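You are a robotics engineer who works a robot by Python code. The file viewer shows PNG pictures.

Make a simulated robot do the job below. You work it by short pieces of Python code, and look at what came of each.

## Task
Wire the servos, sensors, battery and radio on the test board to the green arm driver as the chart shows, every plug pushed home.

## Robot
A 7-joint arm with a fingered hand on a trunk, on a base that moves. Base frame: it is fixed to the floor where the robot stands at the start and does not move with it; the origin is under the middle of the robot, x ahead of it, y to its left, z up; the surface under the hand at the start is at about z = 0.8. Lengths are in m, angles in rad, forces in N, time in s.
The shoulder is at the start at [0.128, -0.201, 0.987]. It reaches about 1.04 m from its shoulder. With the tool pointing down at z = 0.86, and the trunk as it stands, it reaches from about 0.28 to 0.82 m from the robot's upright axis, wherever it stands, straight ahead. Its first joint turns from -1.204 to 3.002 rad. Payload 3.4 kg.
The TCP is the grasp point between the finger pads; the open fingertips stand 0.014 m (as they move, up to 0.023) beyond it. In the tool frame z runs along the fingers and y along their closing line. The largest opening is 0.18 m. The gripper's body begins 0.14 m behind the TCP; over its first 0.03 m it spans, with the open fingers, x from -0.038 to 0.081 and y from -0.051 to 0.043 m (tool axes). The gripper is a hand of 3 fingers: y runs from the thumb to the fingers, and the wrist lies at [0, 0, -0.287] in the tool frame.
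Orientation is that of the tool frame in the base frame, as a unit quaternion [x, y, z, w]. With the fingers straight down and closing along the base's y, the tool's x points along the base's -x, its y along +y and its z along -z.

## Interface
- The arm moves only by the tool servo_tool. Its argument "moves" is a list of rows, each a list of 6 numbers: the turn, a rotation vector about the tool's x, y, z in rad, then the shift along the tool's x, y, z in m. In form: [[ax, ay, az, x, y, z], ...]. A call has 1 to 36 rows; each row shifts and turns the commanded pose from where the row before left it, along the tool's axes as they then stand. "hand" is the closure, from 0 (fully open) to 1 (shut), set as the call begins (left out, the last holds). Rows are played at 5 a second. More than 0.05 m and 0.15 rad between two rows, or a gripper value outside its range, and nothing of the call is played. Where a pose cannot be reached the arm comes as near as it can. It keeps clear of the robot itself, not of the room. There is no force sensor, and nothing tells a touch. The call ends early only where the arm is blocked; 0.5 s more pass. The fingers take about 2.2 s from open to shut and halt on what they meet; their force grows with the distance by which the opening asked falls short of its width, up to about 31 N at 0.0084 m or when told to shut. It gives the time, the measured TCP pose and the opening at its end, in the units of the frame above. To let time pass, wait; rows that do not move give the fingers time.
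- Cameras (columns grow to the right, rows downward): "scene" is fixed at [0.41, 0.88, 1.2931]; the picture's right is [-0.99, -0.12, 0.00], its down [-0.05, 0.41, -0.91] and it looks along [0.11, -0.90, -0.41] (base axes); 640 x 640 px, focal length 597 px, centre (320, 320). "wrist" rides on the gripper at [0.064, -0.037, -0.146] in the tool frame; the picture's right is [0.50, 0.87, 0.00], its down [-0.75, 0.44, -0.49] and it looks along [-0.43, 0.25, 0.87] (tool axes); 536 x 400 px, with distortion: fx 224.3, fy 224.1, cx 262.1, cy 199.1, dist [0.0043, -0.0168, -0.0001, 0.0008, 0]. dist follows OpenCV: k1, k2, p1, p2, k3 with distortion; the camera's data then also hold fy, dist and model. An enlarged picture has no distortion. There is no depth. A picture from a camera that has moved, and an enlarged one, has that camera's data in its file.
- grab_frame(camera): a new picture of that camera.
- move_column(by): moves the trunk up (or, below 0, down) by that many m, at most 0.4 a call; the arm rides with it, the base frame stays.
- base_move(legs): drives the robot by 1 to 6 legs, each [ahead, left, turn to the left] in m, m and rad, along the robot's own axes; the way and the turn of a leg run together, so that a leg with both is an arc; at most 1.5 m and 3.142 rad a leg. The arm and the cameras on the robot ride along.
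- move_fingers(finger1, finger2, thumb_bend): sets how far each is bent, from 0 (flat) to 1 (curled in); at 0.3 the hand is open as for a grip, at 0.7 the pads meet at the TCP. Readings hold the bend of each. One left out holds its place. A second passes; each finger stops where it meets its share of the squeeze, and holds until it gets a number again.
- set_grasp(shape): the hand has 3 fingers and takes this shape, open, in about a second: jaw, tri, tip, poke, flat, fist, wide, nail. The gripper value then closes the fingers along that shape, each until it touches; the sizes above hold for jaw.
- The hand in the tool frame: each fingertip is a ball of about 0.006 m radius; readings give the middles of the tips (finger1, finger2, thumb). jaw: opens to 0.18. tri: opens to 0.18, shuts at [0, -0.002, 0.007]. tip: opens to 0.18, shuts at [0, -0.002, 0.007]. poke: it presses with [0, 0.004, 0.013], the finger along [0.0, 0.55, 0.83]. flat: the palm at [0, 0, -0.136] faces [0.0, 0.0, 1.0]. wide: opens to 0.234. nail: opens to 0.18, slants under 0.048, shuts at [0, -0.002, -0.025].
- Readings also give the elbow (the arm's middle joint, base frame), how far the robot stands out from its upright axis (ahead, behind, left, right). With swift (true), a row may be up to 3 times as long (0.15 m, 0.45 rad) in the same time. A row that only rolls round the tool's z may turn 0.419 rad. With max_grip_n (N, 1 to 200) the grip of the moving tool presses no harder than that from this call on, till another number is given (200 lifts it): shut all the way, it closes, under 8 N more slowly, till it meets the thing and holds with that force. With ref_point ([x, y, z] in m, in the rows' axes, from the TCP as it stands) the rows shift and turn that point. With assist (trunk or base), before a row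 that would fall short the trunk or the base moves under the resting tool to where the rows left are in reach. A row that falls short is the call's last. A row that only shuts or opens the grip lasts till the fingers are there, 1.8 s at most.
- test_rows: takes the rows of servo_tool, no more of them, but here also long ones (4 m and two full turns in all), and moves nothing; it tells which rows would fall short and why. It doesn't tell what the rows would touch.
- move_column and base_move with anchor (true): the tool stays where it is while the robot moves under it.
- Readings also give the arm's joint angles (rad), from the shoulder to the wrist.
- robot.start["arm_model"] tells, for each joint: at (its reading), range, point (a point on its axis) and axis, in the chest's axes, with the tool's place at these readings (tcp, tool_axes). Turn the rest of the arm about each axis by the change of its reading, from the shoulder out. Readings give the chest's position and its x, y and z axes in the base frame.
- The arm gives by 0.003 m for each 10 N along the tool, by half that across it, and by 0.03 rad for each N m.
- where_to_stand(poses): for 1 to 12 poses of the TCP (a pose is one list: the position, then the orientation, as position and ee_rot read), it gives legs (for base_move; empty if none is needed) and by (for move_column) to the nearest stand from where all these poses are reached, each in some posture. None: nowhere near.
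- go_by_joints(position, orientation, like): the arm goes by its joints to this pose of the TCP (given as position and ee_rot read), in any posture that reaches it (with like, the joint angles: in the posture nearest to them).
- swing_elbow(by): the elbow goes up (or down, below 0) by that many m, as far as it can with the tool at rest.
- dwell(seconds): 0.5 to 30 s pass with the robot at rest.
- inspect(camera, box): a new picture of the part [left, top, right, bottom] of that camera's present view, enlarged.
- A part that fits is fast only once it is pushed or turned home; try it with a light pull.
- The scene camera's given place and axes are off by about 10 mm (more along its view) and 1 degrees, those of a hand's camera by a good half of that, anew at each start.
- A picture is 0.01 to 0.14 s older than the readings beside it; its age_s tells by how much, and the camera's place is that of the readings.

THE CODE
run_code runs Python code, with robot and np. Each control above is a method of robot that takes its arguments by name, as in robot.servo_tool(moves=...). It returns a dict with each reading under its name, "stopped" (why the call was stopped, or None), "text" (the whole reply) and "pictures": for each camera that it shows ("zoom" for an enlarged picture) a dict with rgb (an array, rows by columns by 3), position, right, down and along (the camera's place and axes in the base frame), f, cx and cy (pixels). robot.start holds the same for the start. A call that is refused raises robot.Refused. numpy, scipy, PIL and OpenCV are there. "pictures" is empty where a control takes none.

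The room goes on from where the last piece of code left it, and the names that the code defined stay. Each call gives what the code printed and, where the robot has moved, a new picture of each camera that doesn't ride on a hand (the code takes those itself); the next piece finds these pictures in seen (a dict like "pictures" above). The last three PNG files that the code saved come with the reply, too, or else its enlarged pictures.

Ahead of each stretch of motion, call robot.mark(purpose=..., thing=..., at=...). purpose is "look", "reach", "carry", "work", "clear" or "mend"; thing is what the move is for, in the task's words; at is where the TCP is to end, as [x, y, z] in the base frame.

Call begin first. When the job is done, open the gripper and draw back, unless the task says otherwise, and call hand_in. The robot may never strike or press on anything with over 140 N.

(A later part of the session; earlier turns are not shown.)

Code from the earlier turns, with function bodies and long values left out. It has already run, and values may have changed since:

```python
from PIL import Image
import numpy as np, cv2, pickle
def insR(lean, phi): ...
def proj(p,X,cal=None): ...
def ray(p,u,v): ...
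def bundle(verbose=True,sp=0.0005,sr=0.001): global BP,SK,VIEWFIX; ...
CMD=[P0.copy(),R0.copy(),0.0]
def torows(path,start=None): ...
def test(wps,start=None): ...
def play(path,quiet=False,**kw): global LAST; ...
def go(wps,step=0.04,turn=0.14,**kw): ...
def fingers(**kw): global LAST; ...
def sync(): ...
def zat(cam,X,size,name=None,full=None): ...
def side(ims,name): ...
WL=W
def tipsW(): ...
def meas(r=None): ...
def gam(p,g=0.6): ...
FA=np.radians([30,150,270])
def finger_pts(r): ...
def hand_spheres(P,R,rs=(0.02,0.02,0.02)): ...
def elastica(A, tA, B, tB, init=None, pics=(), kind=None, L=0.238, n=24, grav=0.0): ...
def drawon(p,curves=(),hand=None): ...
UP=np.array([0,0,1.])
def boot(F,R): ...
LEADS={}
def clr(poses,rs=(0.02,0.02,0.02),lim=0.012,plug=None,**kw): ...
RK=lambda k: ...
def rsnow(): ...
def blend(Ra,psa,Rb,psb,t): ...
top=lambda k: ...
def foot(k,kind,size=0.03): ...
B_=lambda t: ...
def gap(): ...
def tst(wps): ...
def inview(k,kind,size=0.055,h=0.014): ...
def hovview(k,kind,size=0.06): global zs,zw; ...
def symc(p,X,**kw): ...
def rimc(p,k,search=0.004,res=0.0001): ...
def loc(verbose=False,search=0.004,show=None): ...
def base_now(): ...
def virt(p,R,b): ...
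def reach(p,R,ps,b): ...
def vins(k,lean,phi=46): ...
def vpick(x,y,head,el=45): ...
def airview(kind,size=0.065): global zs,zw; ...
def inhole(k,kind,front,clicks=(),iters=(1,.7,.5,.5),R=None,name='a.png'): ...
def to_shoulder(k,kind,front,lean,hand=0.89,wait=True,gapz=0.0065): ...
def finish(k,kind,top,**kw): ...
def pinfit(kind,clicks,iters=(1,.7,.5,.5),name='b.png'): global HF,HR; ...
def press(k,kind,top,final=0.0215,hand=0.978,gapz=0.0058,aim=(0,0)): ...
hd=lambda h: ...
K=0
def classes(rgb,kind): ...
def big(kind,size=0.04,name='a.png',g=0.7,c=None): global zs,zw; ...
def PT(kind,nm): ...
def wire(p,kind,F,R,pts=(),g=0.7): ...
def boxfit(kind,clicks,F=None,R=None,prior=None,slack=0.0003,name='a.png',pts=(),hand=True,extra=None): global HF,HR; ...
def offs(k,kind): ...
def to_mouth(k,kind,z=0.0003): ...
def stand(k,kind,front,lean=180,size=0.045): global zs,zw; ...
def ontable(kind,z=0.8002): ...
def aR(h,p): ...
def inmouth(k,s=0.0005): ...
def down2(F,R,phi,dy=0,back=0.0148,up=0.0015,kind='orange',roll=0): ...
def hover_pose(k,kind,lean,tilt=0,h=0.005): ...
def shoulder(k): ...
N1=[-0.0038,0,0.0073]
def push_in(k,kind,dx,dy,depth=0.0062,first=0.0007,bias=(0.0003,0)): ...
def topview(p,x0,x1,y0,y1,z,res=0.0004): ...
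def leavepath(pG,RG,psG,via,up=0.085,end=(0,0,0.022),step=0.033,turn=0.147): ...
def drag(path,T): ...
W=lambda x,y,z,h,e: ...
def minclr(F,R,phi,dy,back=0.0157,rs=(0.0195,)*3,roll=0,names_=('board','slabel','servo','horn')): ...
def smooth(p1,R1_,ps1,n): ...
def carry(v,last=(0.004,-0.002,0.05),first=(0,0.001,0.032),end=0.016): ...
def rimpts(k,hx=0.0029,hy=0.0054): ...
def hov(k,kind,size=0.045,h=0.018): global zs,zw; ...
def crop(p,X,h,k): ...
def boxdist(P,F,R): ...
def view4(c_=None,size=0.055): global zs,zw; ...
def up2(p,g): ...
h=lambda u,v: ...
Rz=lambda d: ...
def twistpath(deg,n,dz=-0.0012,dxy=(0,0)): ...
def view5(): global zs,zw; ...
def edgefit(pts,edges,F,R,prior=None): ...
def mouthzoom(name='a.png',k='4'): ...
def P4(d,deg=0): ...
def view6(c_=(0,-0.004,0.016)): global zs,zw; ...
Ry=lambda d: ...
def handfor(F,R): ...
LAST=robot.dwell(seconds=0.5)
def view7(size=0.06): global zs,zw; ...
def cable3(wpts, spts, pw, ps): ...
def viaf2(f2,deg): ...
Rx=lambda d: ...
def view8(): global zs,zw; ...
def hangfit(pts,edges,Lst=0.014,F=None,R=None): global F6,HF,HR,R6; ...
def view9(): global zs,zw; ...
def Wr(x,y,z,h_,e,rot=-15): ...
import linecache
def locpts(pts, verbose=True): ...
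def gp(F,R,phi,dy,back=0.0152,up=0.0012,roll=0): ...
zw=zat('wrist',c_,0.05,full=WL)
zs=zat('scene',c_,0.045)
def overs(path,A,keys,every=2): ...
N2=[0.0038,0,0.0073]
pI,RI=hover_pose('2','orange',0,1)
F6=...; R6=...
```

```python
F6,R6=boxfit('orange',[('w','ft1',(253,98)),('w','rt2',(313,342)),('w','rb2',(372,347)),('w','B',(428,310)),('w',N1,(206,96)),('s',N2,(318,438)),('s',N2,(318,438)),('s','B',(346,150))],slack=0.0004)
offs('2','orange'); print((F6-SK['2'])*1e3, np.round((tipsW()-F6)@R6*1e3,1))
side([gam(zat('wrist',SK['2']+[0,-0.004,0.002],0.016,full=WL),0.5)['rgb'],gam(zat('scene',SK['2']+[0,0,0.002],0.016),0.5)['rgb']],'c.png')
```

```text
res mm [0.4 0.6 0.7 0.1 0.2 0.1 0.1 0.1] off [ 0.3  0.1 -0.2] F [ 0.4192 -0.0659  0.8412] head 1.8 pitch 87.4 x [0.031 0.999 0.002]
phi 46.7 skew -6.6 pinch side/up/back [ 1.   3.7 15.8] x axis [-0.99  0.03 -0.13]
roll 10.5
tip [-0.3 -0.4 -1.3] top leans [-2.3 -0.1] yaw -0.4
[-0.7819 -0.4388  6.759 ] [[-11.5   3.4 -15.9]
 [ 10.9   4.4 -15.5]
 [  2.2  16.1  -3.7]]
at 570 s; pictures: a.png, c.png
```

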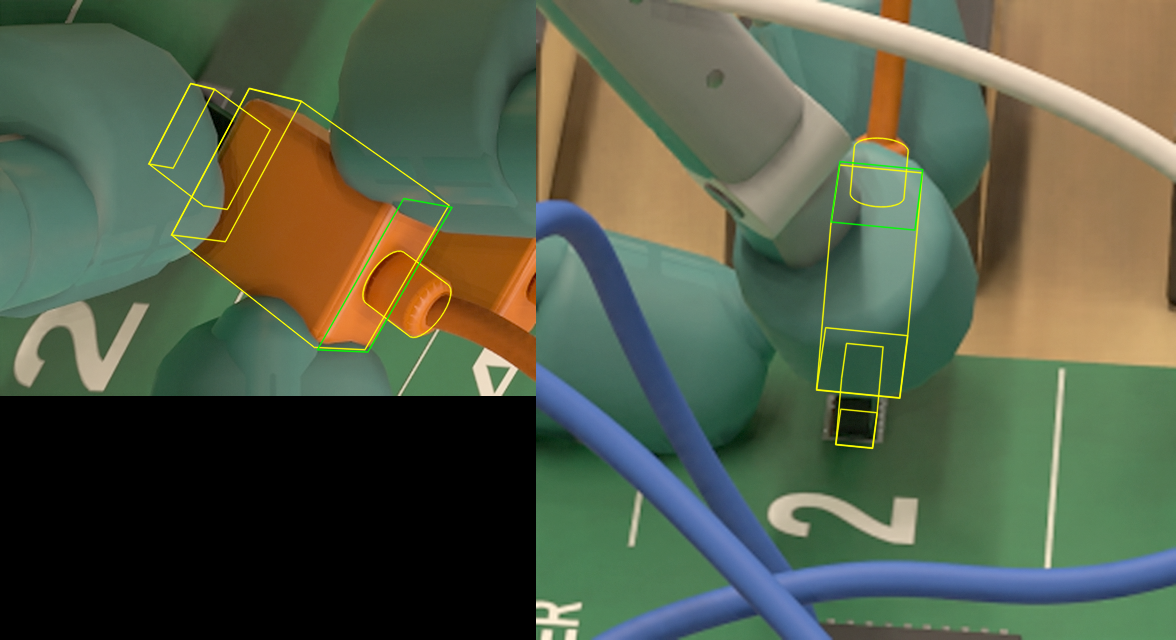

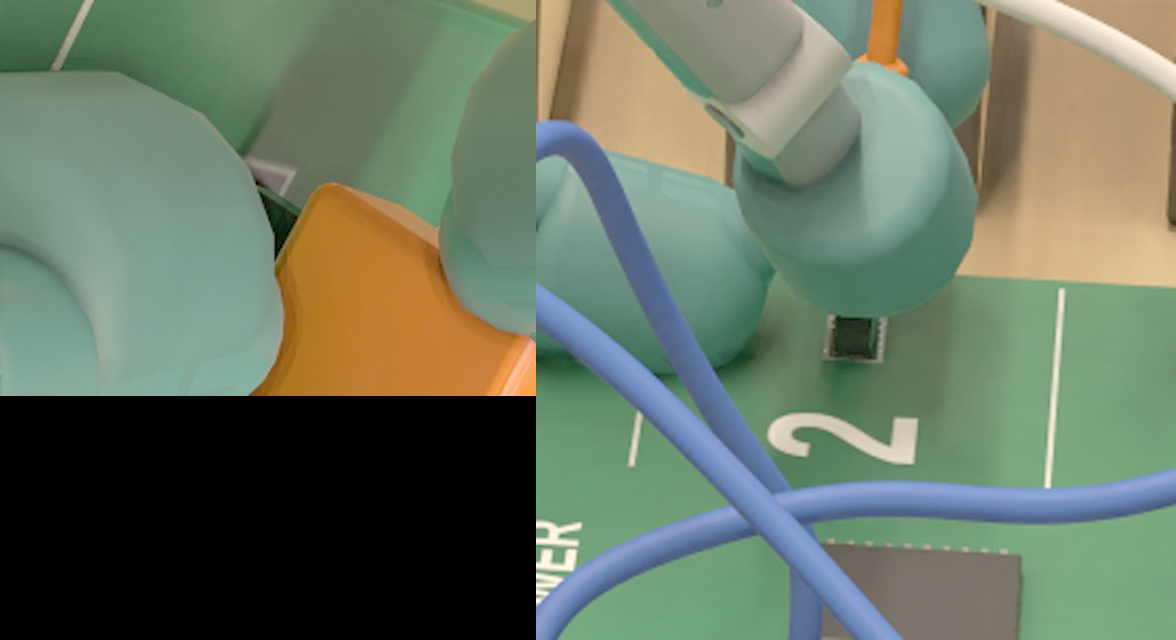

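```python
push_in('2','orange',0.0003,0.0003,depth=0.0042,first=0.0005,bias=(0.0003,0)); print(clr([meas()],rs=rsnow()))
```

```text
t 571.1 stop None p [ 0.4317 -0.0629  0.8576] err mm [ 0.9 -1.2  2.2] (read [ 1.7 -2.1  1.2] ) mrad [-4.4  5.7 -0.3] q [ 2.13  0.23 -1.87  0.89 -0.66  1.99  1.12]
   bend [0.65, 0.69, 0.67] tips [[14.8, 4.9, 9.9], [-8.6, 5.9, 6.2], [-0.4, -13.1, 7.0]]
  n 1 true err mm [ 1.  -1.3  2.1] front above [ 0.5 -0.2  4.5]
tip [ 0.8 -0.2 -3.5] top leans [-2.4 -0.2] yaw -0.4
0.023711811402758753
{'driver': (2.8, 'f2.0', 0), 'plug radio': (4.6, 'f2.2', 0), 'lead white': (-3.5, 'f2.2', 0)}
at 571 s; pictures: scene, a.png, b.png
```

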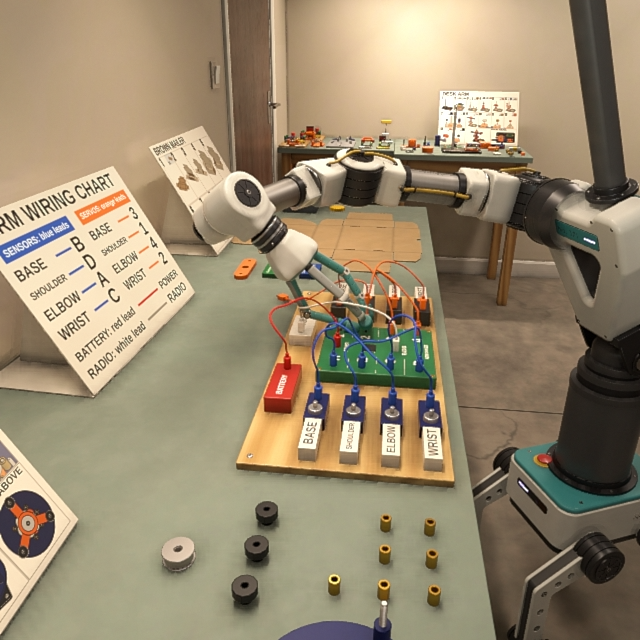

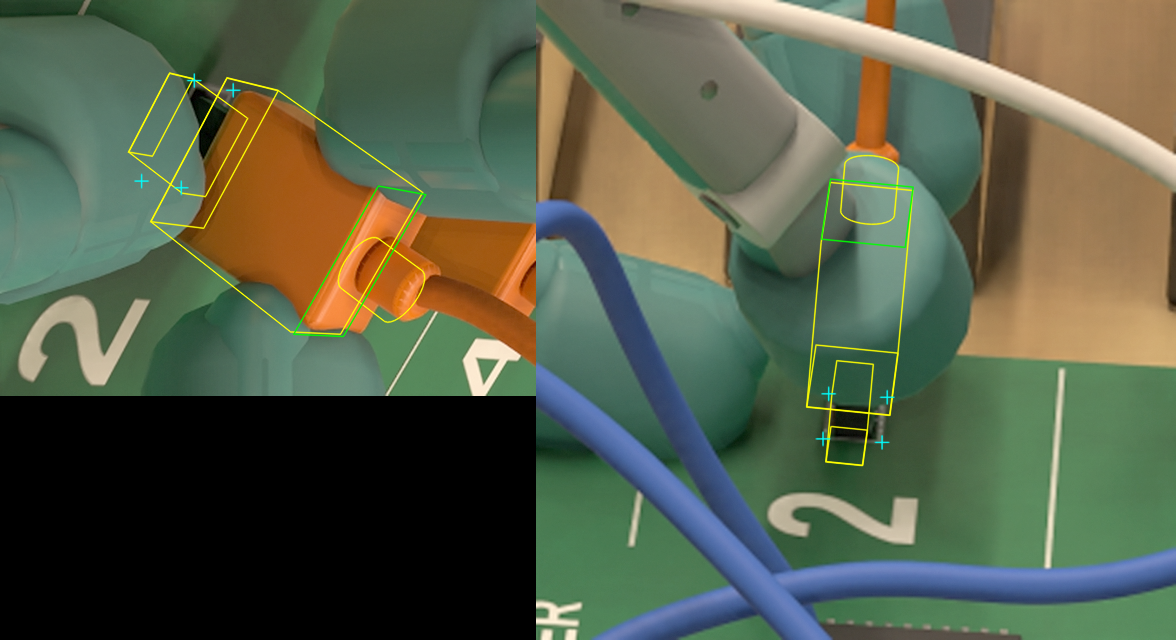

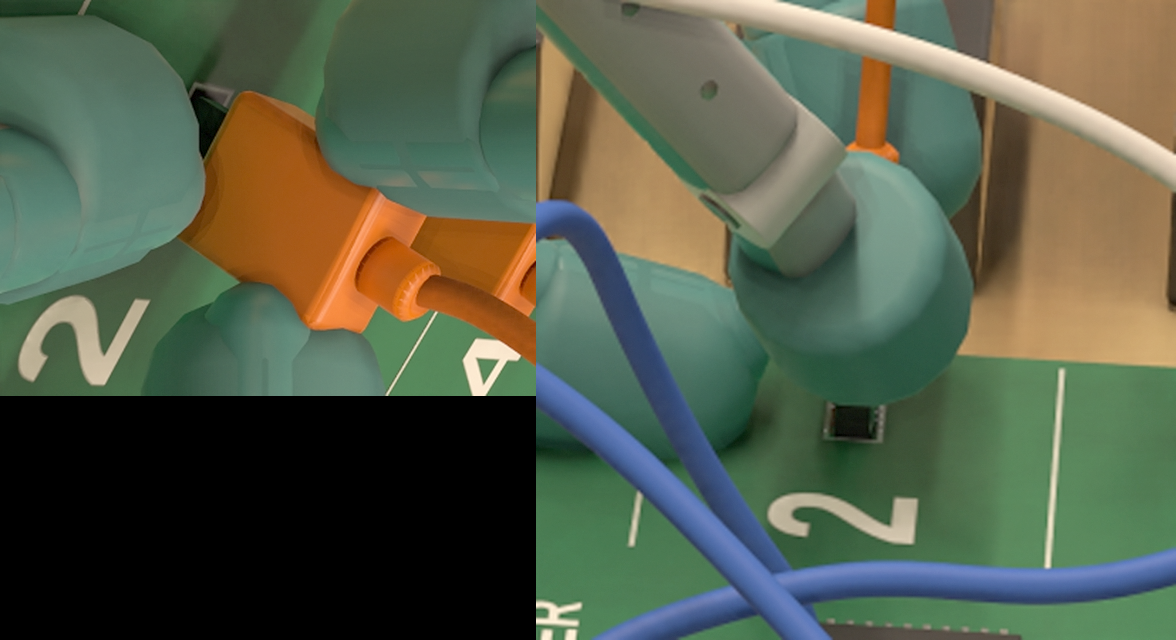

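```python
fingers(finger1=.633,finger2=.658); loc(); Fs,Rs=stand('2','orange',0.0064,0)
Image.fromarray(zat('scene',np.array([0.40,-0.09,0.89]),0.2)['rgb']).save('c.png')
```

```text
t 572.2 stop None p [ 0.4311 -0.0627  0.8556] err mm [ 0.3 -1.   0.1] (read [ 1.3 -1.4 -1.3] ) mrad [-6.8  6.3 -1.1] q [ 2.13  0.23 -1.87  0.89 -0.66  1.98  1.12]
   bend [0.63, 0.65, 0.67] tips [[18.7, 10.3, 7.9], [-16.1, 9.5, 7.6], [-0.4, -13.1, 7.0]]
  n 1 true err mm [ 0.7 -1.3 -0.4] front above [ 0.2 -0.2  2. ]
at 572 s; pictures: scene, a.png, b.png, c.png
```

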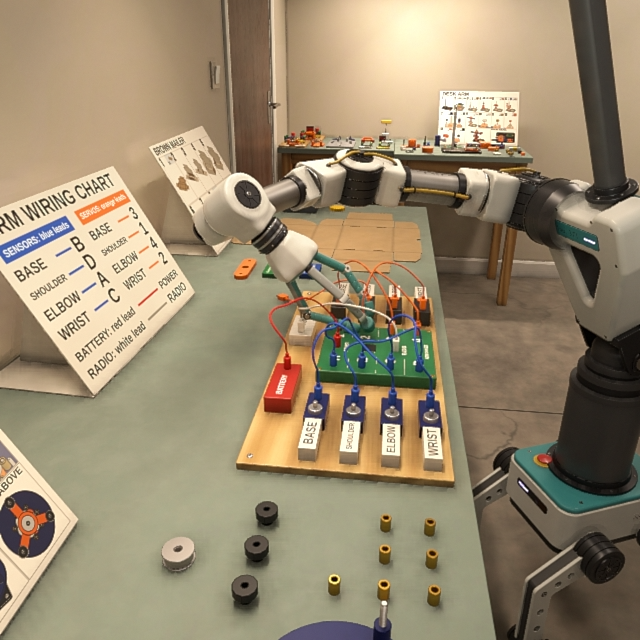

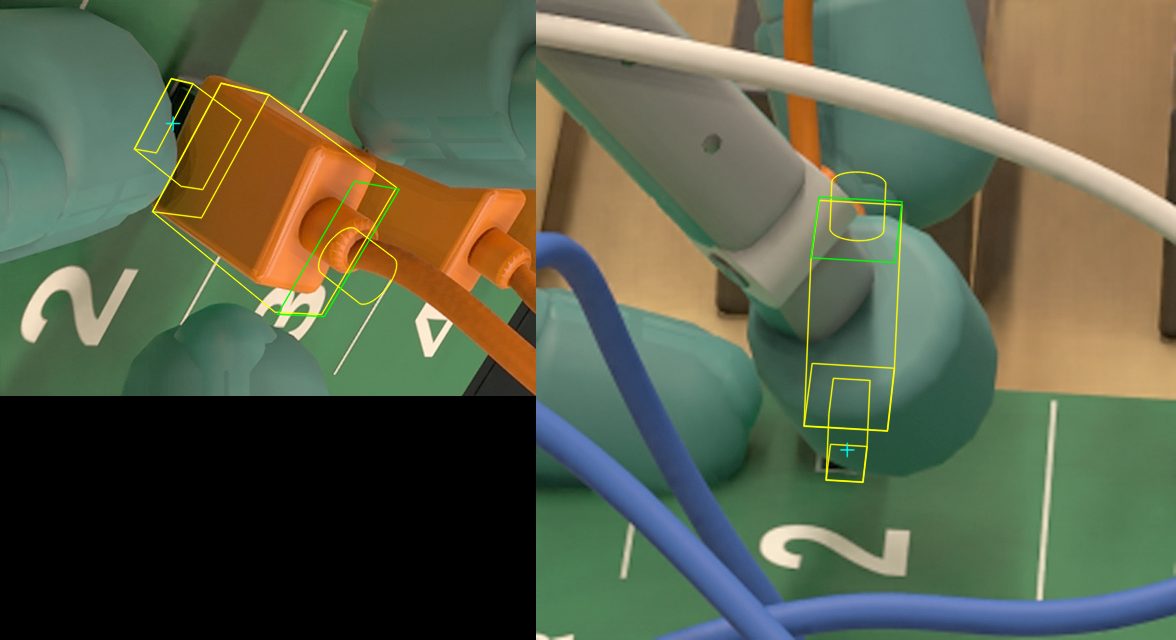

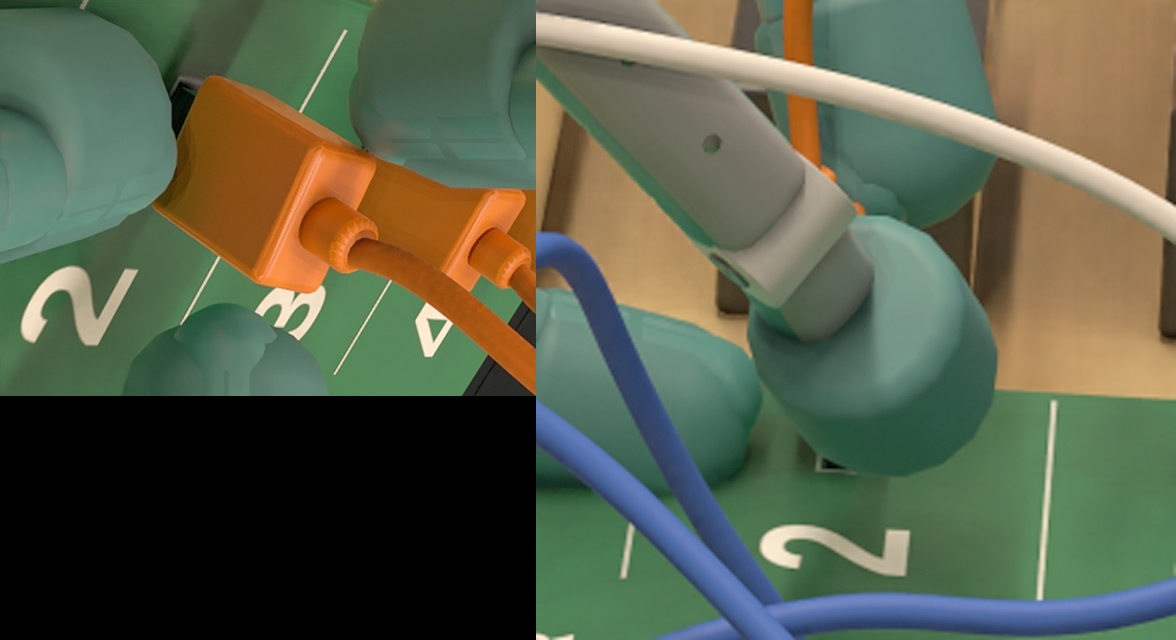

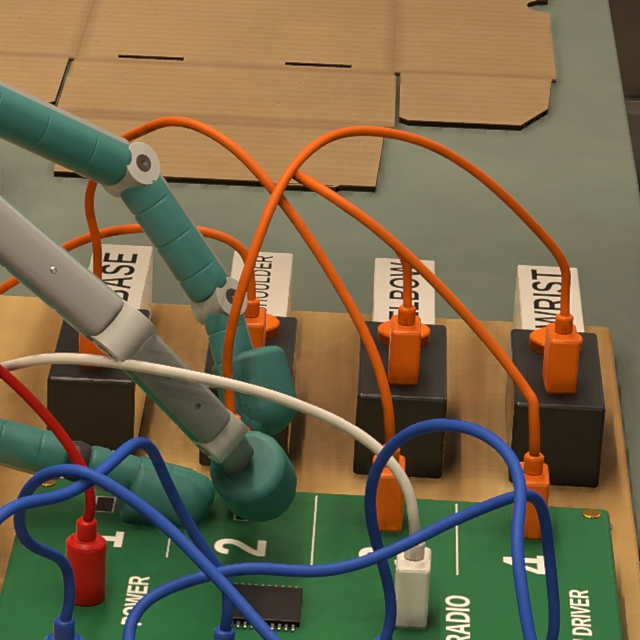

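```python
F6,R6=boxfit('orange',[('w','ft1',(211,74)),('w','ft2',(153,207)),('w','rt1',(316,146)),('w','rb1',(378,157)),('w','rt2',(256,280)),('w','rb2',(317,291)),('w','B',(356,252)),('s','rb1',(327,208)),('s','B',(272,178))],F=Fs,R=Rs,prior=inmouth('2'),hand=False,name='b.png')
sh=shoulder('2')
zs2=zat('scene',np.array([0.40,-0.09,0.89]),0.2)
B,tB=boot(F6,R6); X4=elastica(top('sWR'),UP,B,tB,pics=[WL,zs2],kind='orange')
side([drawon(WL,[X4,LEADS['o1'],LEADS['o3']]),drawon(zs2,[X4,LEADS['o1'],LEADS['o3'],LEADS['white']])],'c.png'); print(X4[::3].round(3))
print(finger_pts(0.0185),finger_pts(0.008),np.degrees(FA))
```

```text
res mm [0.3 0.3 0.6 0.4 0.5 0.3 0.7 0.6 0.4] off [-0.1  0.  -0.1] F [ 0.4205 -0.0659  0.8402] head 151.1 pitch 77.4 x [0.016 0.994 0.104]
front [ 0.5214 -0.4552  5.751 ] shoulder [ 4.3411 -2.5628 25.2694] tips [[-0.7, -16.4, 24.3], [-1.2, 18.1, 19.9], [16.0, 1.4, 6.5]] tcp [11.4955  2.456  20.6069]
[[ 0.318 -0.159  0.868]
 [ 0.326 -0.156  0.896]
 [ 0.346 -0.149  0.917]
 [ 0.371 -0.144  0.933]
 [ 0.392 -0.127  0.942]
 [ 0.407 -0.102  0.937]
 [ 0.42  -0.08   0.921]
 [ 0.428 -0.071  0.894]
 [ 0.425 -0.069  0.865]]
[[ 0.0185  0.007 ]
 [ 0.0422 -0.023 ]
 [ 0.059  -0.068 ]
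 [ 0.033  -0.137 ]] [[ 0.008   0.007 ]
 [ 0.0317 -0.023 ]
 [ 0.0522 -0.068 ]
 [ 0.033  -0.137 ]] [ 30. 150. 270.]
at 572 s; pictures: b.png, c.png
```

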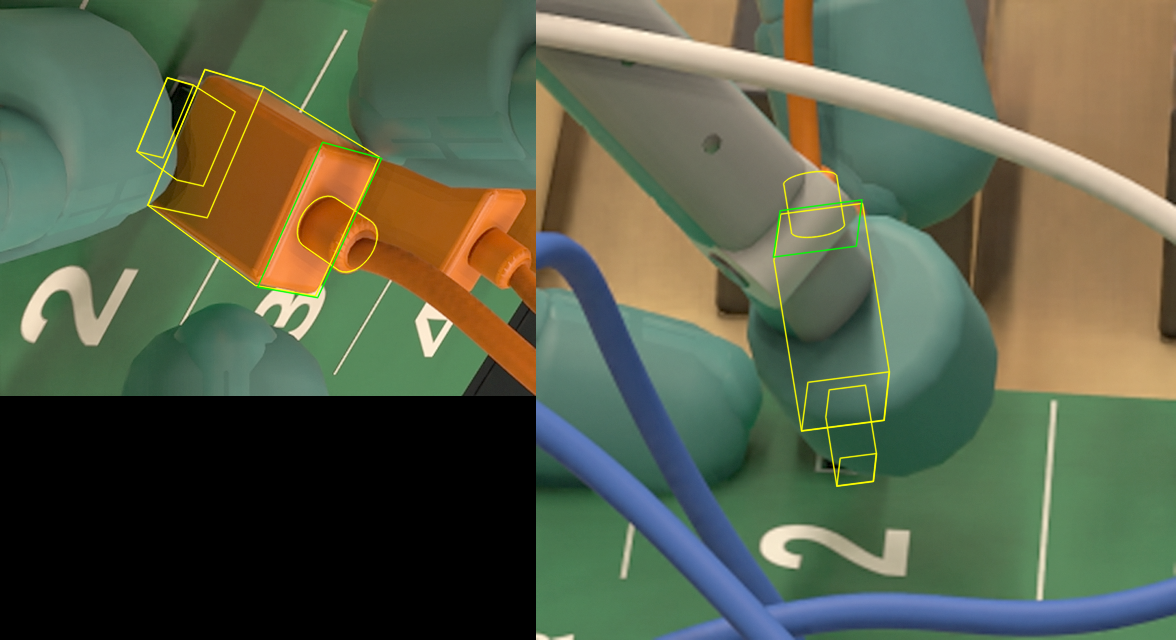

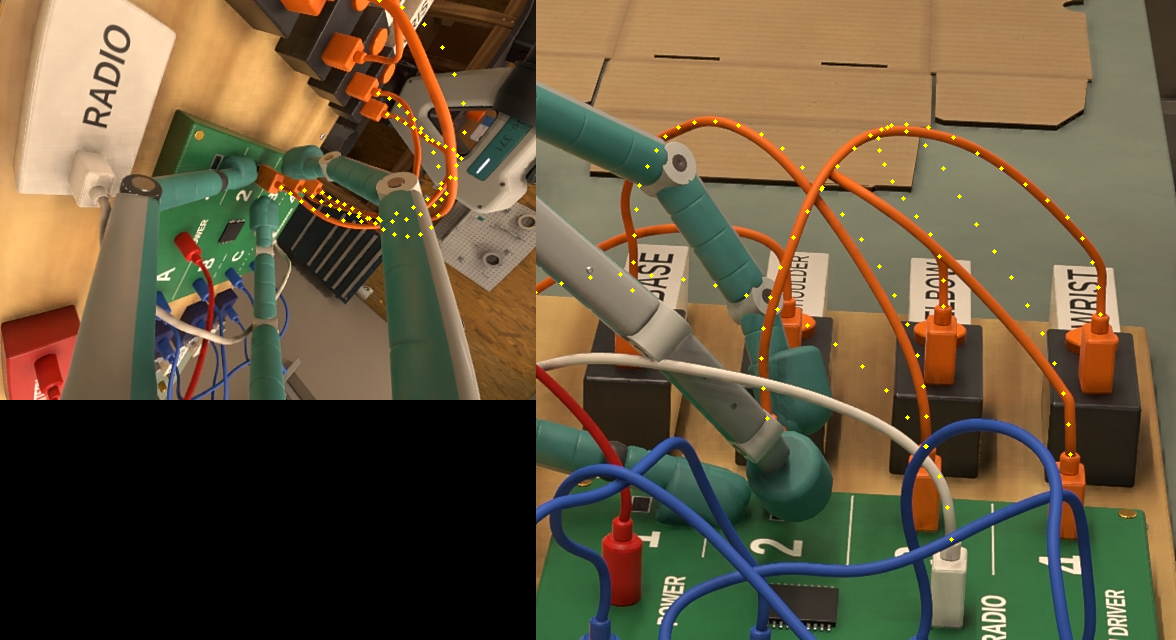

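```python
LEADS['o4']=X4
LEADS['o3']=elastica(top('sEL'),UP,top('4'),UP,init=[(0.385,-0.15,0.905),(0.405,-0.115,0.928),(0.385,-0.085,0.925),(0.345,-0.068,0.89)],pics=[zs2],kind='orange')
def plugsdf(P,F,R):
    q=(np.atleast_2d(P)-F)@R; d=np.abs(q-[0,0,-0.01])-[0.008,0.0045,0.01]; box=np.linalg.norm(np.maximum(d,0),axis=1)+np.minimum(d.max(1),0)
    def cyl(z0,z1,r):
        e=np.c_[np.linalg.norm(q[:,:2],axis=1)-r,np.abs(q[:,2]-(z0+z1)/2)-abs(z1-z0)/2]; return np.linalg.norm(np.maximum(e,0),axis=1)+np.minimum(e.max(1),0)
    return np.minimum(box,np.minimum(cyl(-0.02,-0.026,0.0029),cyl(-0.026,-0.045,0.0017)))
def ringc():
    T=np.array(LAST['fingertips']); A=2*(T[1:,:2]-T[0,:2]); b=(T[1:,:2]**2).sum(1)-(T[0,:2]**2).sum(); return np.r_[np.linalg.solve(A,b),T[:,2].mean()]
def tipclr(ps,F,R,rs=None):
    C,Rad,Lb=hand_spheres(ps[0],ps[1],rs or rsnow()); d=plugsdf(C,F,R)-Rad; return [round(float(d[18*i:18*i+18].min()*1e3),1) for i in range(3)]
sync(); rc=ringc(); c0=CMD[0]+CMD[1]@rc; print(rc,(c0-SK['2'])*1e3,tipclr(CMD,F6,R6))
def ringpath(lean,cE,n=8,off=(0.003,0,0)):
    Rv=insR(lean,0)@RK(K); out=[]
    for t in np.arange(1,n+1)/n:
        s=t-0.6*np.sin(2*np.pi*t)/(2*np.pi); R,ps=blend(CMD[1],CMD[2],Rv,np.radians(lean+90),s); cc=c0+(cE-c0)*(1-(1-t)**1.5)+np.array(off)*np.sin(np.pi*t)
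        out.append((cc-R@rc,R,np.radians(ps)))
    return out
cE=sh-0.0085*R6[:,2]; print((cE-SK['2'])*1e3)
for lean in (30,42,54):
    pp=ringpath(lean,cE,n=9); print(lean,[tipclr(p,F6,R6) for p in pp]); print('   ',clr(pp,rs=rsnow())); print('   end',clr([(SK['2']+[0,0,0.032],pp[-1][1])],rs=(0.008,)*3))
```

```text
[0.0014 0.0049 0.0075] [ 2.8132  0.4832 18.8401] [-0.6, 5.9, 4.4]
[ 5.9644 -3.4586 33.5648]
30 [[0.5, 5.4, 5.8], [2.0, 4.9, 7.1], [3.4, 4.2, 8.3], [4.6, 3.6, 9.0], [5.7, 3.1, 9.0], [6.7, 3.0, 9.0], [7.6, 3.2, 9.1], [8.4, 3.8, 9.1], [8.7, 4.4, 8.7]]
    {'driver': (3.2, 'f2.0', 0), 'plug radio': (7.3, 'f2.2', 0), 'lead white': (-8.1, 'f2.2', 3), 'lead o1': (-7.1, 'f0.2', 4), 'lead o4': (6.9, 'f0.0', 0)}
   end {'lead white': (0.5, 'f2.1', 0), 'lead o1': (3.4, 'f0.2', 0), 'lead o3': (5.8, 'f0.2', 0), 'lead o4': (1.3, 'f0.0', 0)}
42 [[0.6, 5.4, 5.7], [2.0, 4.8, 7.0], [3.4, 4.0, 8.1], [4.6, 3.2, 8.5], [5.5, 2.9, 8.1], [6.5, 3.0, 7.8], [7.6, 3.6, 7.8], [8.3, 4.5, 7.7], [8.6, 5.5, 7.5]]
    {'driver': (3.2, 'f2.0', 0), 'plug radio': (7.2, 'f2.2', 0), 'lead white': (-7.8, 'f2.1', 7), 'lead o1': (-7.3, 'f0.2', 5), 'lead o4': (7.0, 'f0.0', 0), 'lead o3': (6.3, 'f1.1', 8)}
   end {'lead white': (-5.5, 'f2.1', 0), 'lead o1': (-4.5, 'f0.2', 0), 'lead o3': (2.7, 'f1.1', 0), 'lead o4': (0.3, 'f0.0', 0)}
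54 [[0.6, 5.4, 5.7], [2.1, 4.7, 7.0], [3.4, 3.7, 7.8], [4.4, 3.0, 7.9], [5.3, 2.9, 7.2], [6.6, 3.5, 6.8], [7.8, 4.6, 6.7], [8.7, 5.9, 6.7], [8.9, 6.9, 6.6]]
    {'driver': (3.2, 'f2.0', 0), 'plug radio': (7.1, 'f2.2', 0), 'lead white': (-7.4, 'f1.1', 2), 'lead o1': (-4.7, 'f0.2', 8), 'lead o4': (7.0, 'f0.0', 0), 'lead o3': (-3.4, 'f1.1', 8)}
   end {'lead white': (-8.8, 'f2.1', 0), 'lead o1': (-4.4, 'f0.2', 0), 'lead o3': (-5.2, 'f1.1', 0), 'lead o4': (-0.6, 'f0.0', 0)}
at 572 s; pictures: none, as the robot has not moved
```

```python
pp=ringpath(45,cE+[0,-0.0007,0.0005],n=9); print([tipclr(p,F6,R6) for p in pp],test([(p[0],p[1],np.degrees(p[2])) for p in pp]+[(SK['2']+[0,0,0.0225],pp[-1][1],135)]))
play(pp); loc(verbose=True); Fs,Rs=F6,R6; stand('2','orange',0.006,0)
Image.fromarray(zat('scene',np.array([0.40,-0.09,0.89]),0.2)['rgb']).save('c.png')
```

```text
[[0.7, 5.3, 5.7], [2.3, 4.6, 7.0], [3.8, 3.6, 8.0], [5.0, 2.9, 8.3], [6.0, 2.7, 7.8], [7.2, 3.2, 7.5], [8.3, 4.0, 7.5], [9.1, 5.1, 7.5], [9.5, 6.1, 7.3]] (3, 'every row is in reach')
Traceback (most recent call last):
  File "code449", line 2, in <module>
    play(pp); loc(verbose=True); Fs,Rs=F6,R6; stand('2','orange',0.006,0)
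    ~~~~^^^^
  File "code14", line 44, in play
    seg=path[i:i+36]; r=robot.servo_tool(moves=torows(seg),**kw); LAST=r
                        ~~~~~~~~~~~~~~~~^^^^^^^^^^^^^^^^^^^^^^^^
Refused: row 4 steps farther than a row can; nothing moved
at 572 s; pictures: scene
```

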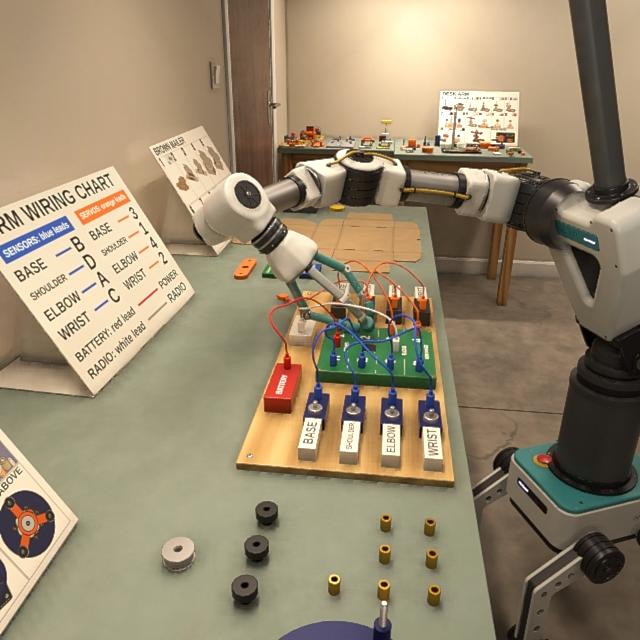

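```python
pp=ringpath(45,cE+[0,-0.0007,0.0005],n=14); print(np.abs(np.linalg.norm(np.array(torows(pp))[:,:3],axis=1)).max())
play(pp); loc(verbose=True); Fs,Rs=F6,R6; stand('2','orange',0.006,0)
Image.fromarray(zat('scene',np.array([0.40,-0.09,0.89]),0.2)['rgb']).save('c.png')
```

```text
0.1254283122544882
t 575.5 stop None p [ 0.4268 -0.0658  0.8741] err mm [-1.6 -0.6 -1.9] (read [-1.2 -1.3 -0.6] ) mrad [-1.5  0.1 -0.9] q [ 2.38  0.4  -1.72  1.54 -1.18  1.61  0.73]
   bend [0.63, 0.65, 0.67] tips [[19.1, 11.3, 7.3], [-16.1, 9.5, 7.6], [-0.4, -13.1, 7.0]]
{'1': (np.float64(0.93), np.float64(0.32), np.float64(0.1)), '2': (np.float64(0.08), np.float64(-0.09), np.float64(0.5))}
fix [-0.  -0.3 -0.1  0.7 -0.   0. ] {'1': 0.01}
  n 1 true err mm [-1.2 -0.7 -2. ] front above [10.8  3.  18.2]
at 576 s; pictures: scene, a.png, b.png, c.png
```

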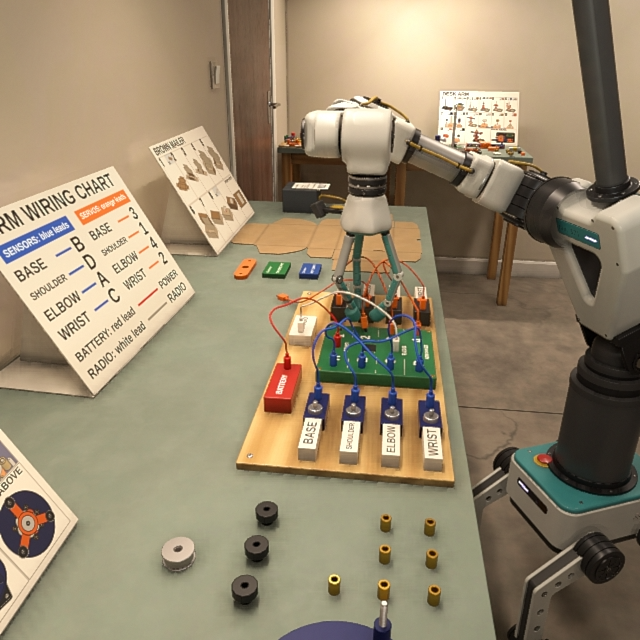

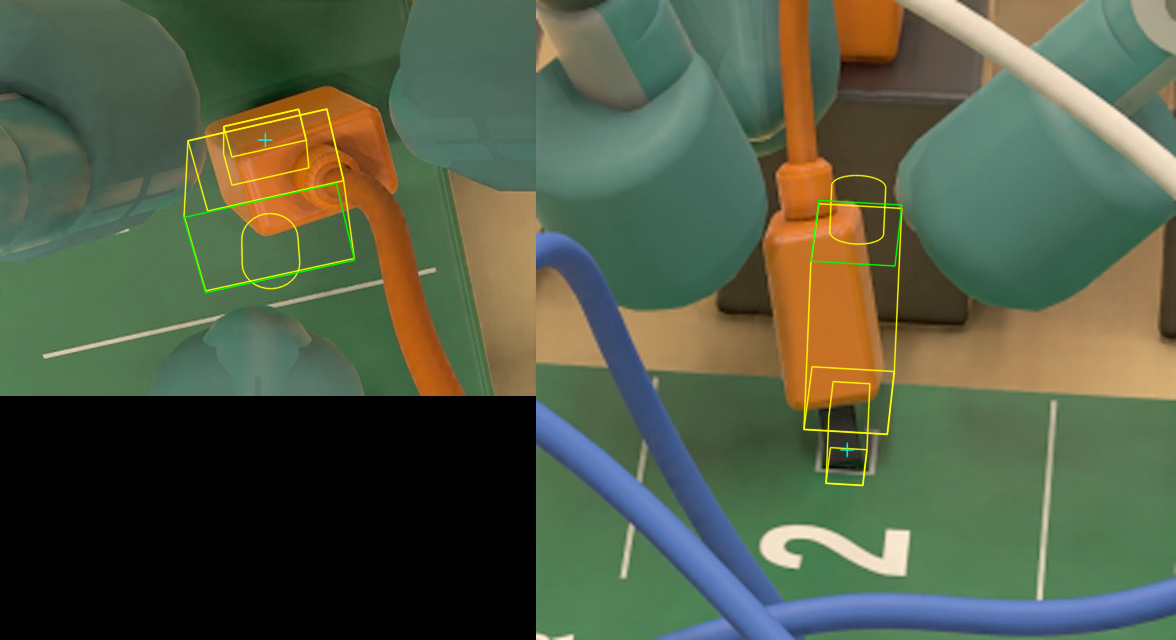

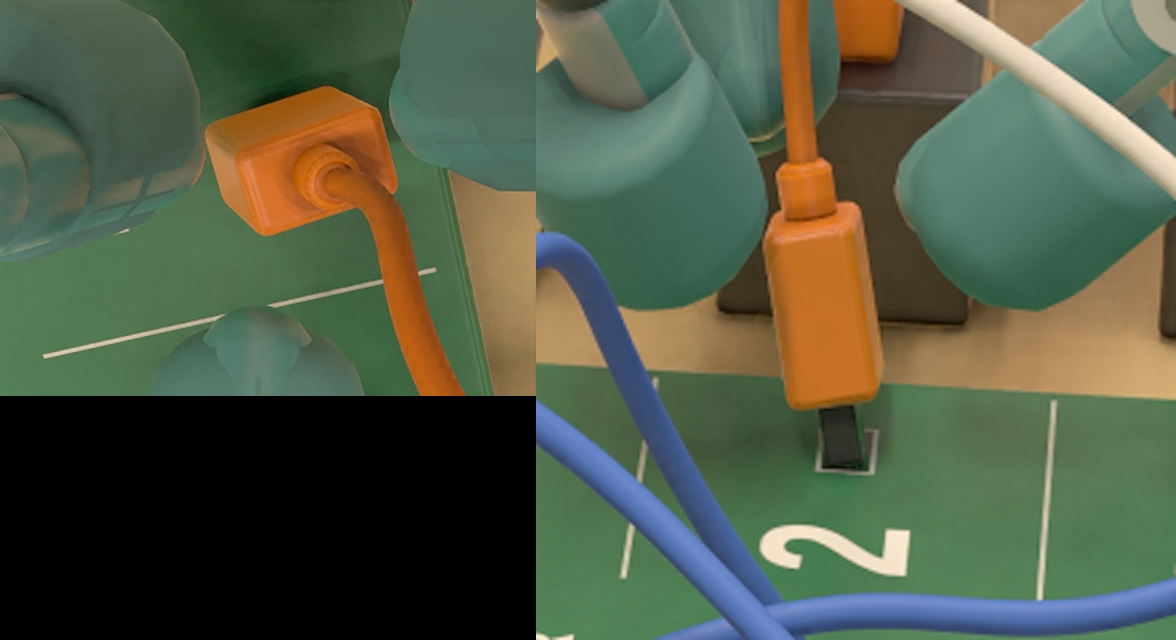

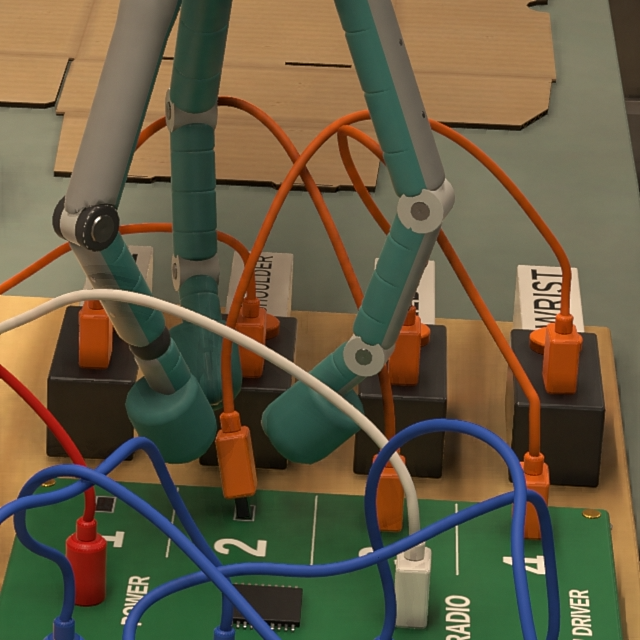

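```python
F6,R6=boxfit('orange',[('w','ft1',(329,86)),('w','ft2',(205,129)),('w','rt1',(378,108)),('w','rt2',(240,156)),('w','rb1',(398,188)),('w','rb2',(264,236)),('w','B',(335,180)),('s','ft2',(252,408)),('s','fb2',(340,400)),('s','rt2',(227,238)),('s','rb2',(320,228)),('s','rb1',(324,202)),('s','B',(267,163)),('s',[0.0042,0.0019,0.0073],(291,463)),('s',[0.0042,-0.0019,0.0073],(324,459))],F=Fs,R=Rs,hand=False,name='b.png')
sh=shoulder('2'); print('tongue corners',np.round((F6+np.array([[sx*0.0045,sy*0.002,0.008] for sx in(-1,1) for sy in(-1,1)])@R6.T-SK['2'])*1e3,1).tolist()); print(tipclr(meas(),F6,R6))
Image.fromarray(gam(zat('scene',SK['2']+[0,0,0.004],0.014),0.5)['rgb'][200:440,200:440]).resize((720,720),Image.BICUBIC).save('c.png')
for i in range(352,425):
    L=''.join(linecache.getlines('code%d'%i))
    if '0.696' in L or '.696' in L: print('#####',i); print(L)
```

```text
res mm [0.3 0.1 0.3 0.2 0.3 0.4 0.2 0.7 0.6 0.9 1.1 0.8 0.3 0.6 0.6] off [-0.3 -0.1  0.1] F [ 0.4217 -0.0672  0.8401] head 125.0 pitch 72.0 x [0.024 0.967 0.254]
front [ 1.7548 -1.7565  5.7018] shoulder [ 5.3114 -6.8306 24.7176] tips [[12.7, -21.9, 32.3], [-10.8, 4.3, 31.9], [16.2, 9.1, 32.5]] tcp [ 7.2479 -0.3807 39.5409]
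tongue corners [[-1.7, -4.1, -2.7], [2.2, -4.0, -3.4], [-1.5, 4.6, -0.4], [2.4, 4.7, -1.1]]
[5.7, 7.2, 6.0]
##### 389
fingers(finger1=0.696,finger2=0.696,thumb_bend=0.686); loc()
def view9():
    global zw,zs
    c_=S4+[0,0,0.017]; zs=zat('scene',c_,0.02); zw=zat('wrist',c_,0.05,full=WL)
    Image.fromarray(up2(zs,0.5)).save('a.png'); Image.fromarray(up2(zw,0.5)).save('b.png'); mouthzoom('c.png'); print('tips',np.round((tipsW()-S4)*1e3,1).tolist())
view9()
at 576 s; pictures: b.png, c.png
```

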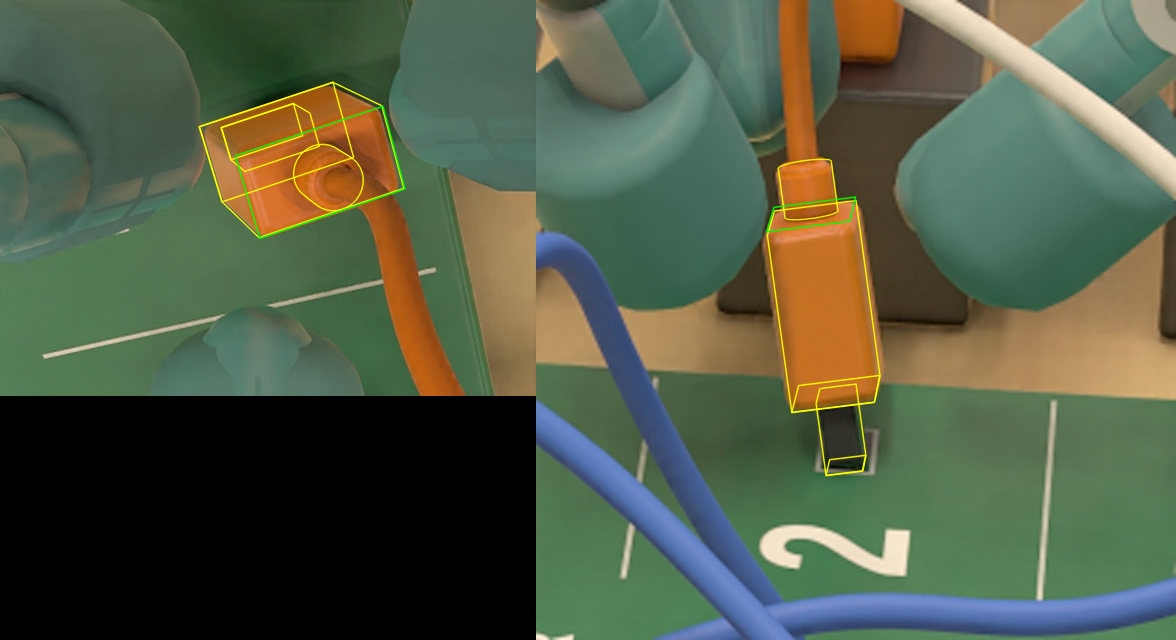

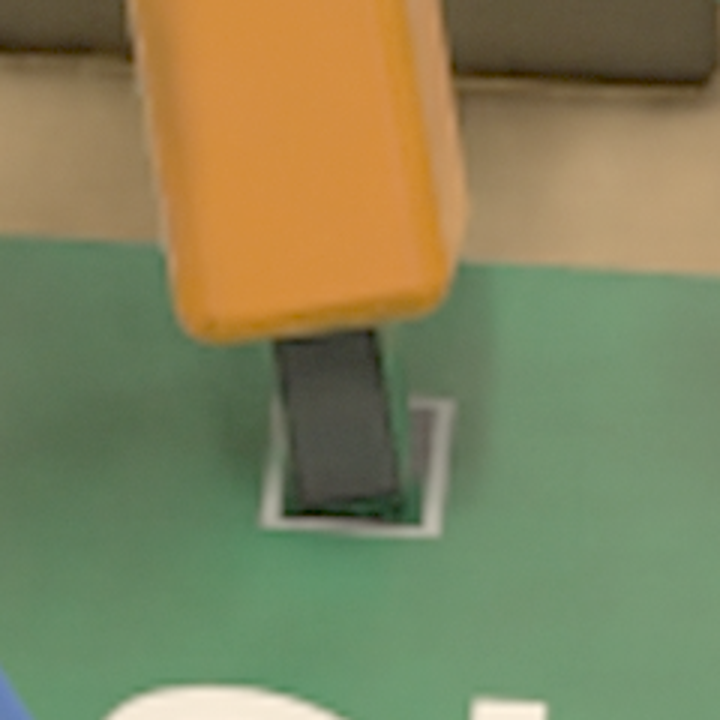

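```python
wc=np.array([(335,180),(352,186),(372,203),(388,232),(396,270),(403,310),(420,352),(443,394)],float); wd=np.concatenate([np.linspace(wc[i],wc[i+1],20) for i in range(len(wc)-1)])
def oncurve(uv):
    o,d=ray(zs,*uv); t0=(SK['2'][1]-o[1])/d[1]; P=o+d*(t0+np.linspace(-0.02,0.04,600))[:,None]; D=np.linalg.norm(proj(zw,P)[:,None]-wd[None],axis=2).min(1); return np.round((P[D.argmin()]-SK['2'])*1e3,1),round(D.min(),1)
for uv in [(266,160),(263,120),(261,80),(259,40),(258,0)]: print(uv,oncurve(uv))
S2=SK['2']; sync(); Rv=CMD[1].copy(); psv=CMD[2]
pp=[(S2+np.array(d)*1e-3,Rv,psv) for d in [(7.3,-1.5,43),(7.4,-5,46),(7.4,-9,47.2),(7.4,-10.3,47.2)]]
print([tipclr(p,F6,R6) for p in pp],clr(pp,rs=rsnow()))
```

```text
(266, 160) (array([ 6.3, -8.8, 30.4]), np.float64(0.4))
(263, 120) (array([  6.9, -10.4,  34.4]), np.float64(0.6))
(261, 80) (array([  7.3, -11.5,  38.7]), np.float64(0.7))
(259, 40) (array([  7.7, -12.1,  43.1]), np.float64(0.6))
(258, 0) (array([  8. , -12.6,  47.6]), np.float64(0.7))
[[5.7, 8.5, 7.6], [8.0, 10.2, 8.8], [11.3, 11.1, 6.1], [12.5, 10.9, 5.1]] {'lead white': (-4.8, 'f2.1', 0), 'lead o1': (-4.1, 'f0.2', 0), 'lead o3': (-6.9, 'f1.1', 3), 'lead o4': (2.1, 'f2.0', 3)}
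at 576 s; pictures: none, as the robot has not moved
```

```python
pp=[(S2+np.array(d)*1e-3,Rv,psv) for d in [(7.3,-1.5,43),(7.4,-5,46),(7.4,-9.3,47.2),(7.4,-11,47.2)]]
play(pp); loc()
def view2(k='2',h_=0.02):
    global zw,zs
    c_=SK[k]+[0,0,h_]; zs=zat('scene',c_,0.056); zw=zat('wrist',c_,0.06,full=WL); side([gam(p,0.7)['rgb'] for p in (zw,zs)],'a.png')
    Image.fromarray(gam(zat('scene',SK[k]+[0,0,0.004],0.014),0.5)['rgb'][200:440,200:440]).resize((480,480),Image.BICUBIC).save('b.png'); print('tips',np.round((tipsW()-SK[k])*1e3,1).tolist(),'tcp',np.round((meas()[0]-SK[k])*1e3,1))
view2(); side([wire(p,'orange',F6,R6,[meas()[0]+meas()[1]@np.array([0,0,0.007])]) for p in (zw,zs)],'c.png')
```

```text
t 576.6 stop None p [ 0.4278 -0.0754  0.8833] err mm [0.4 1.1 1.7] (read [1.3 2.5 0.2] ) mrad [ 1.5 -0.7  3.4] q [ 2.39  0.43 -1.71  1.56 -1.17  1.62  0.72]
   bend [0.63, 0.65, 0.67] tips [[19.1, 11.3, 7.3], [-16.1, 9.5, 7.6], [-0.4, -13.1, 7.0]]
  n 1 true err mm [1.2 1.6 1.6] front above [12.1 -5.9 27.4]
tips [[14.1, -30.9, 41.5], [-9.5, -4.7, 41.1], [17.5, 0.2, 41.8]] tcp [ 8.6 -9.4 48.8]
at 577 s; pictures: scene, a.png, b.png, c.png
```

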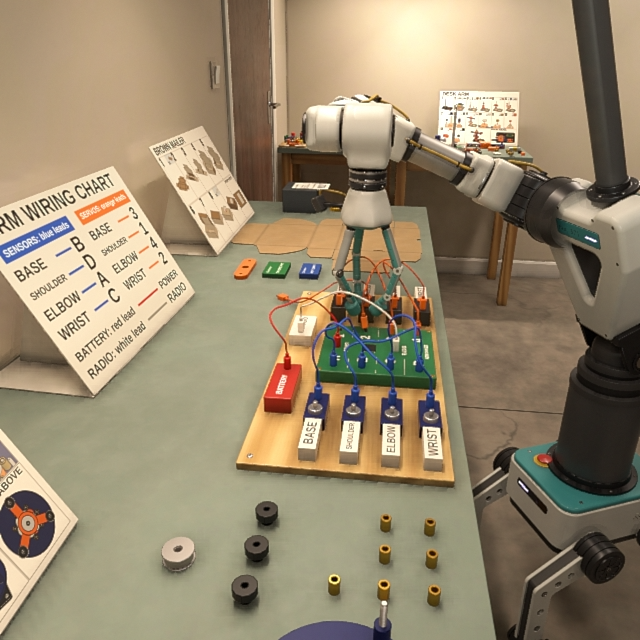

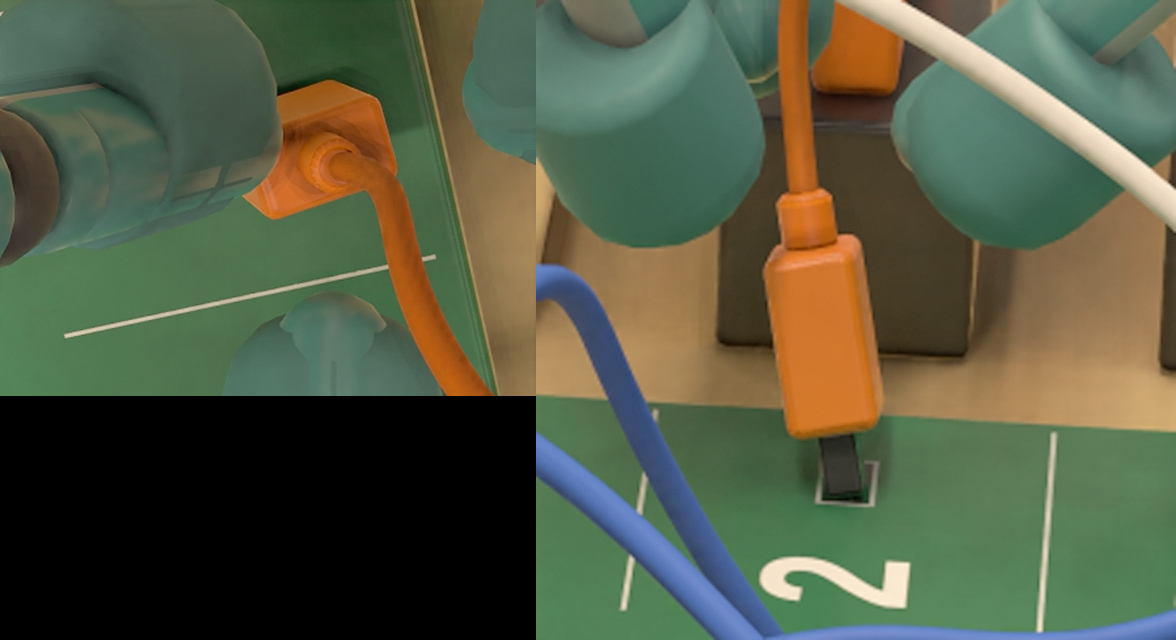

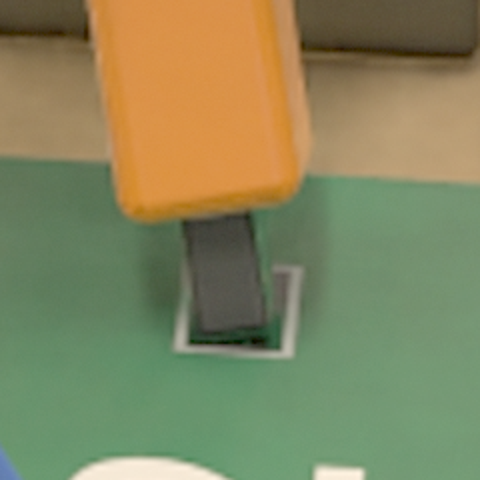

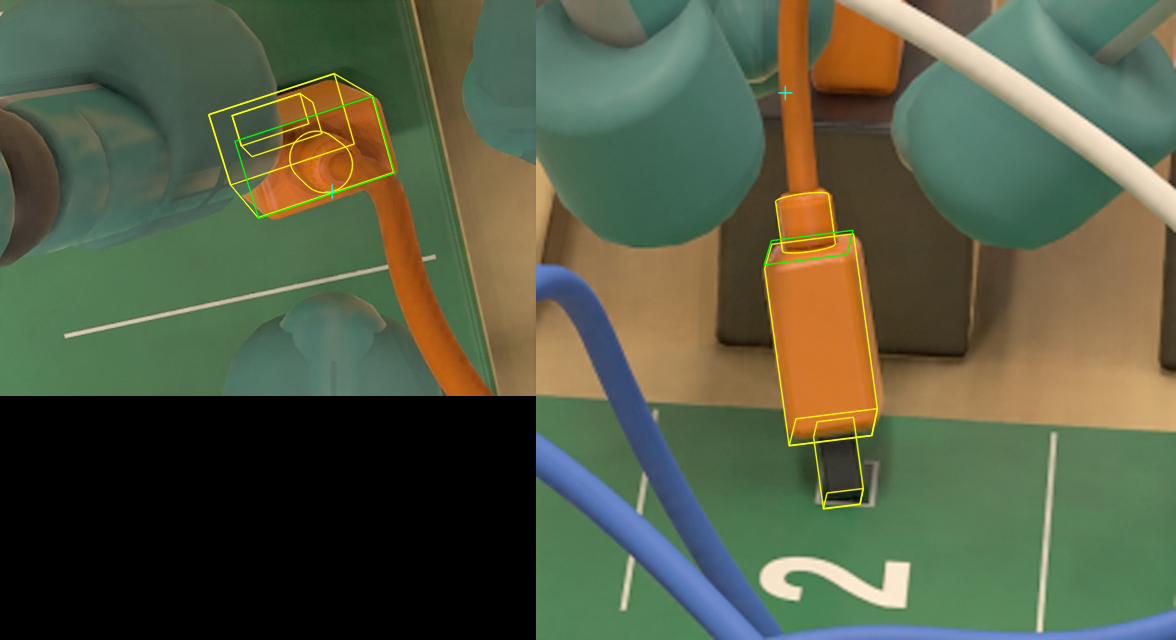

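```python
fingers(finger1=0.696,finger2=0.696,thumb_bend=0.686); loc(); view2(); print(ringc(),(meas()[0]+meas()[1]@ringc()-S2)*1e3)
```

```text
t 577.5 stop None p [ 0.4281 -0.0757  0.8832] err mm [0.7 0.8 1.6] (read [1.5 2.3 0.2] ) mrad [ 0.8 -0.4  2.7] q [ 2.39  0.43 -1.71  1.56 -1.17  1.62  0.72]
   bend [0.69, 0.69, 0.68] tips [[7.8, 3.4, 7.3], [-8.1, 4.9, 7.1], [0.2, -10.2, 7.5]]
  n 1 true err mm [1.6 0.8 1.4] front above [12.6 -6.7 27.2]
tips [[12.1, -18.1, 41.3], [-0.2, -7.9, 41.4], [16.3, -3.1, 41.1]] tcp [  9.  -10.2  48.6]
[-0.0006 -0.0008  0.0073] [ 9.1435 -9.1427 41.2686]
at 578 s; pictures: scene, a.png, b.png
```

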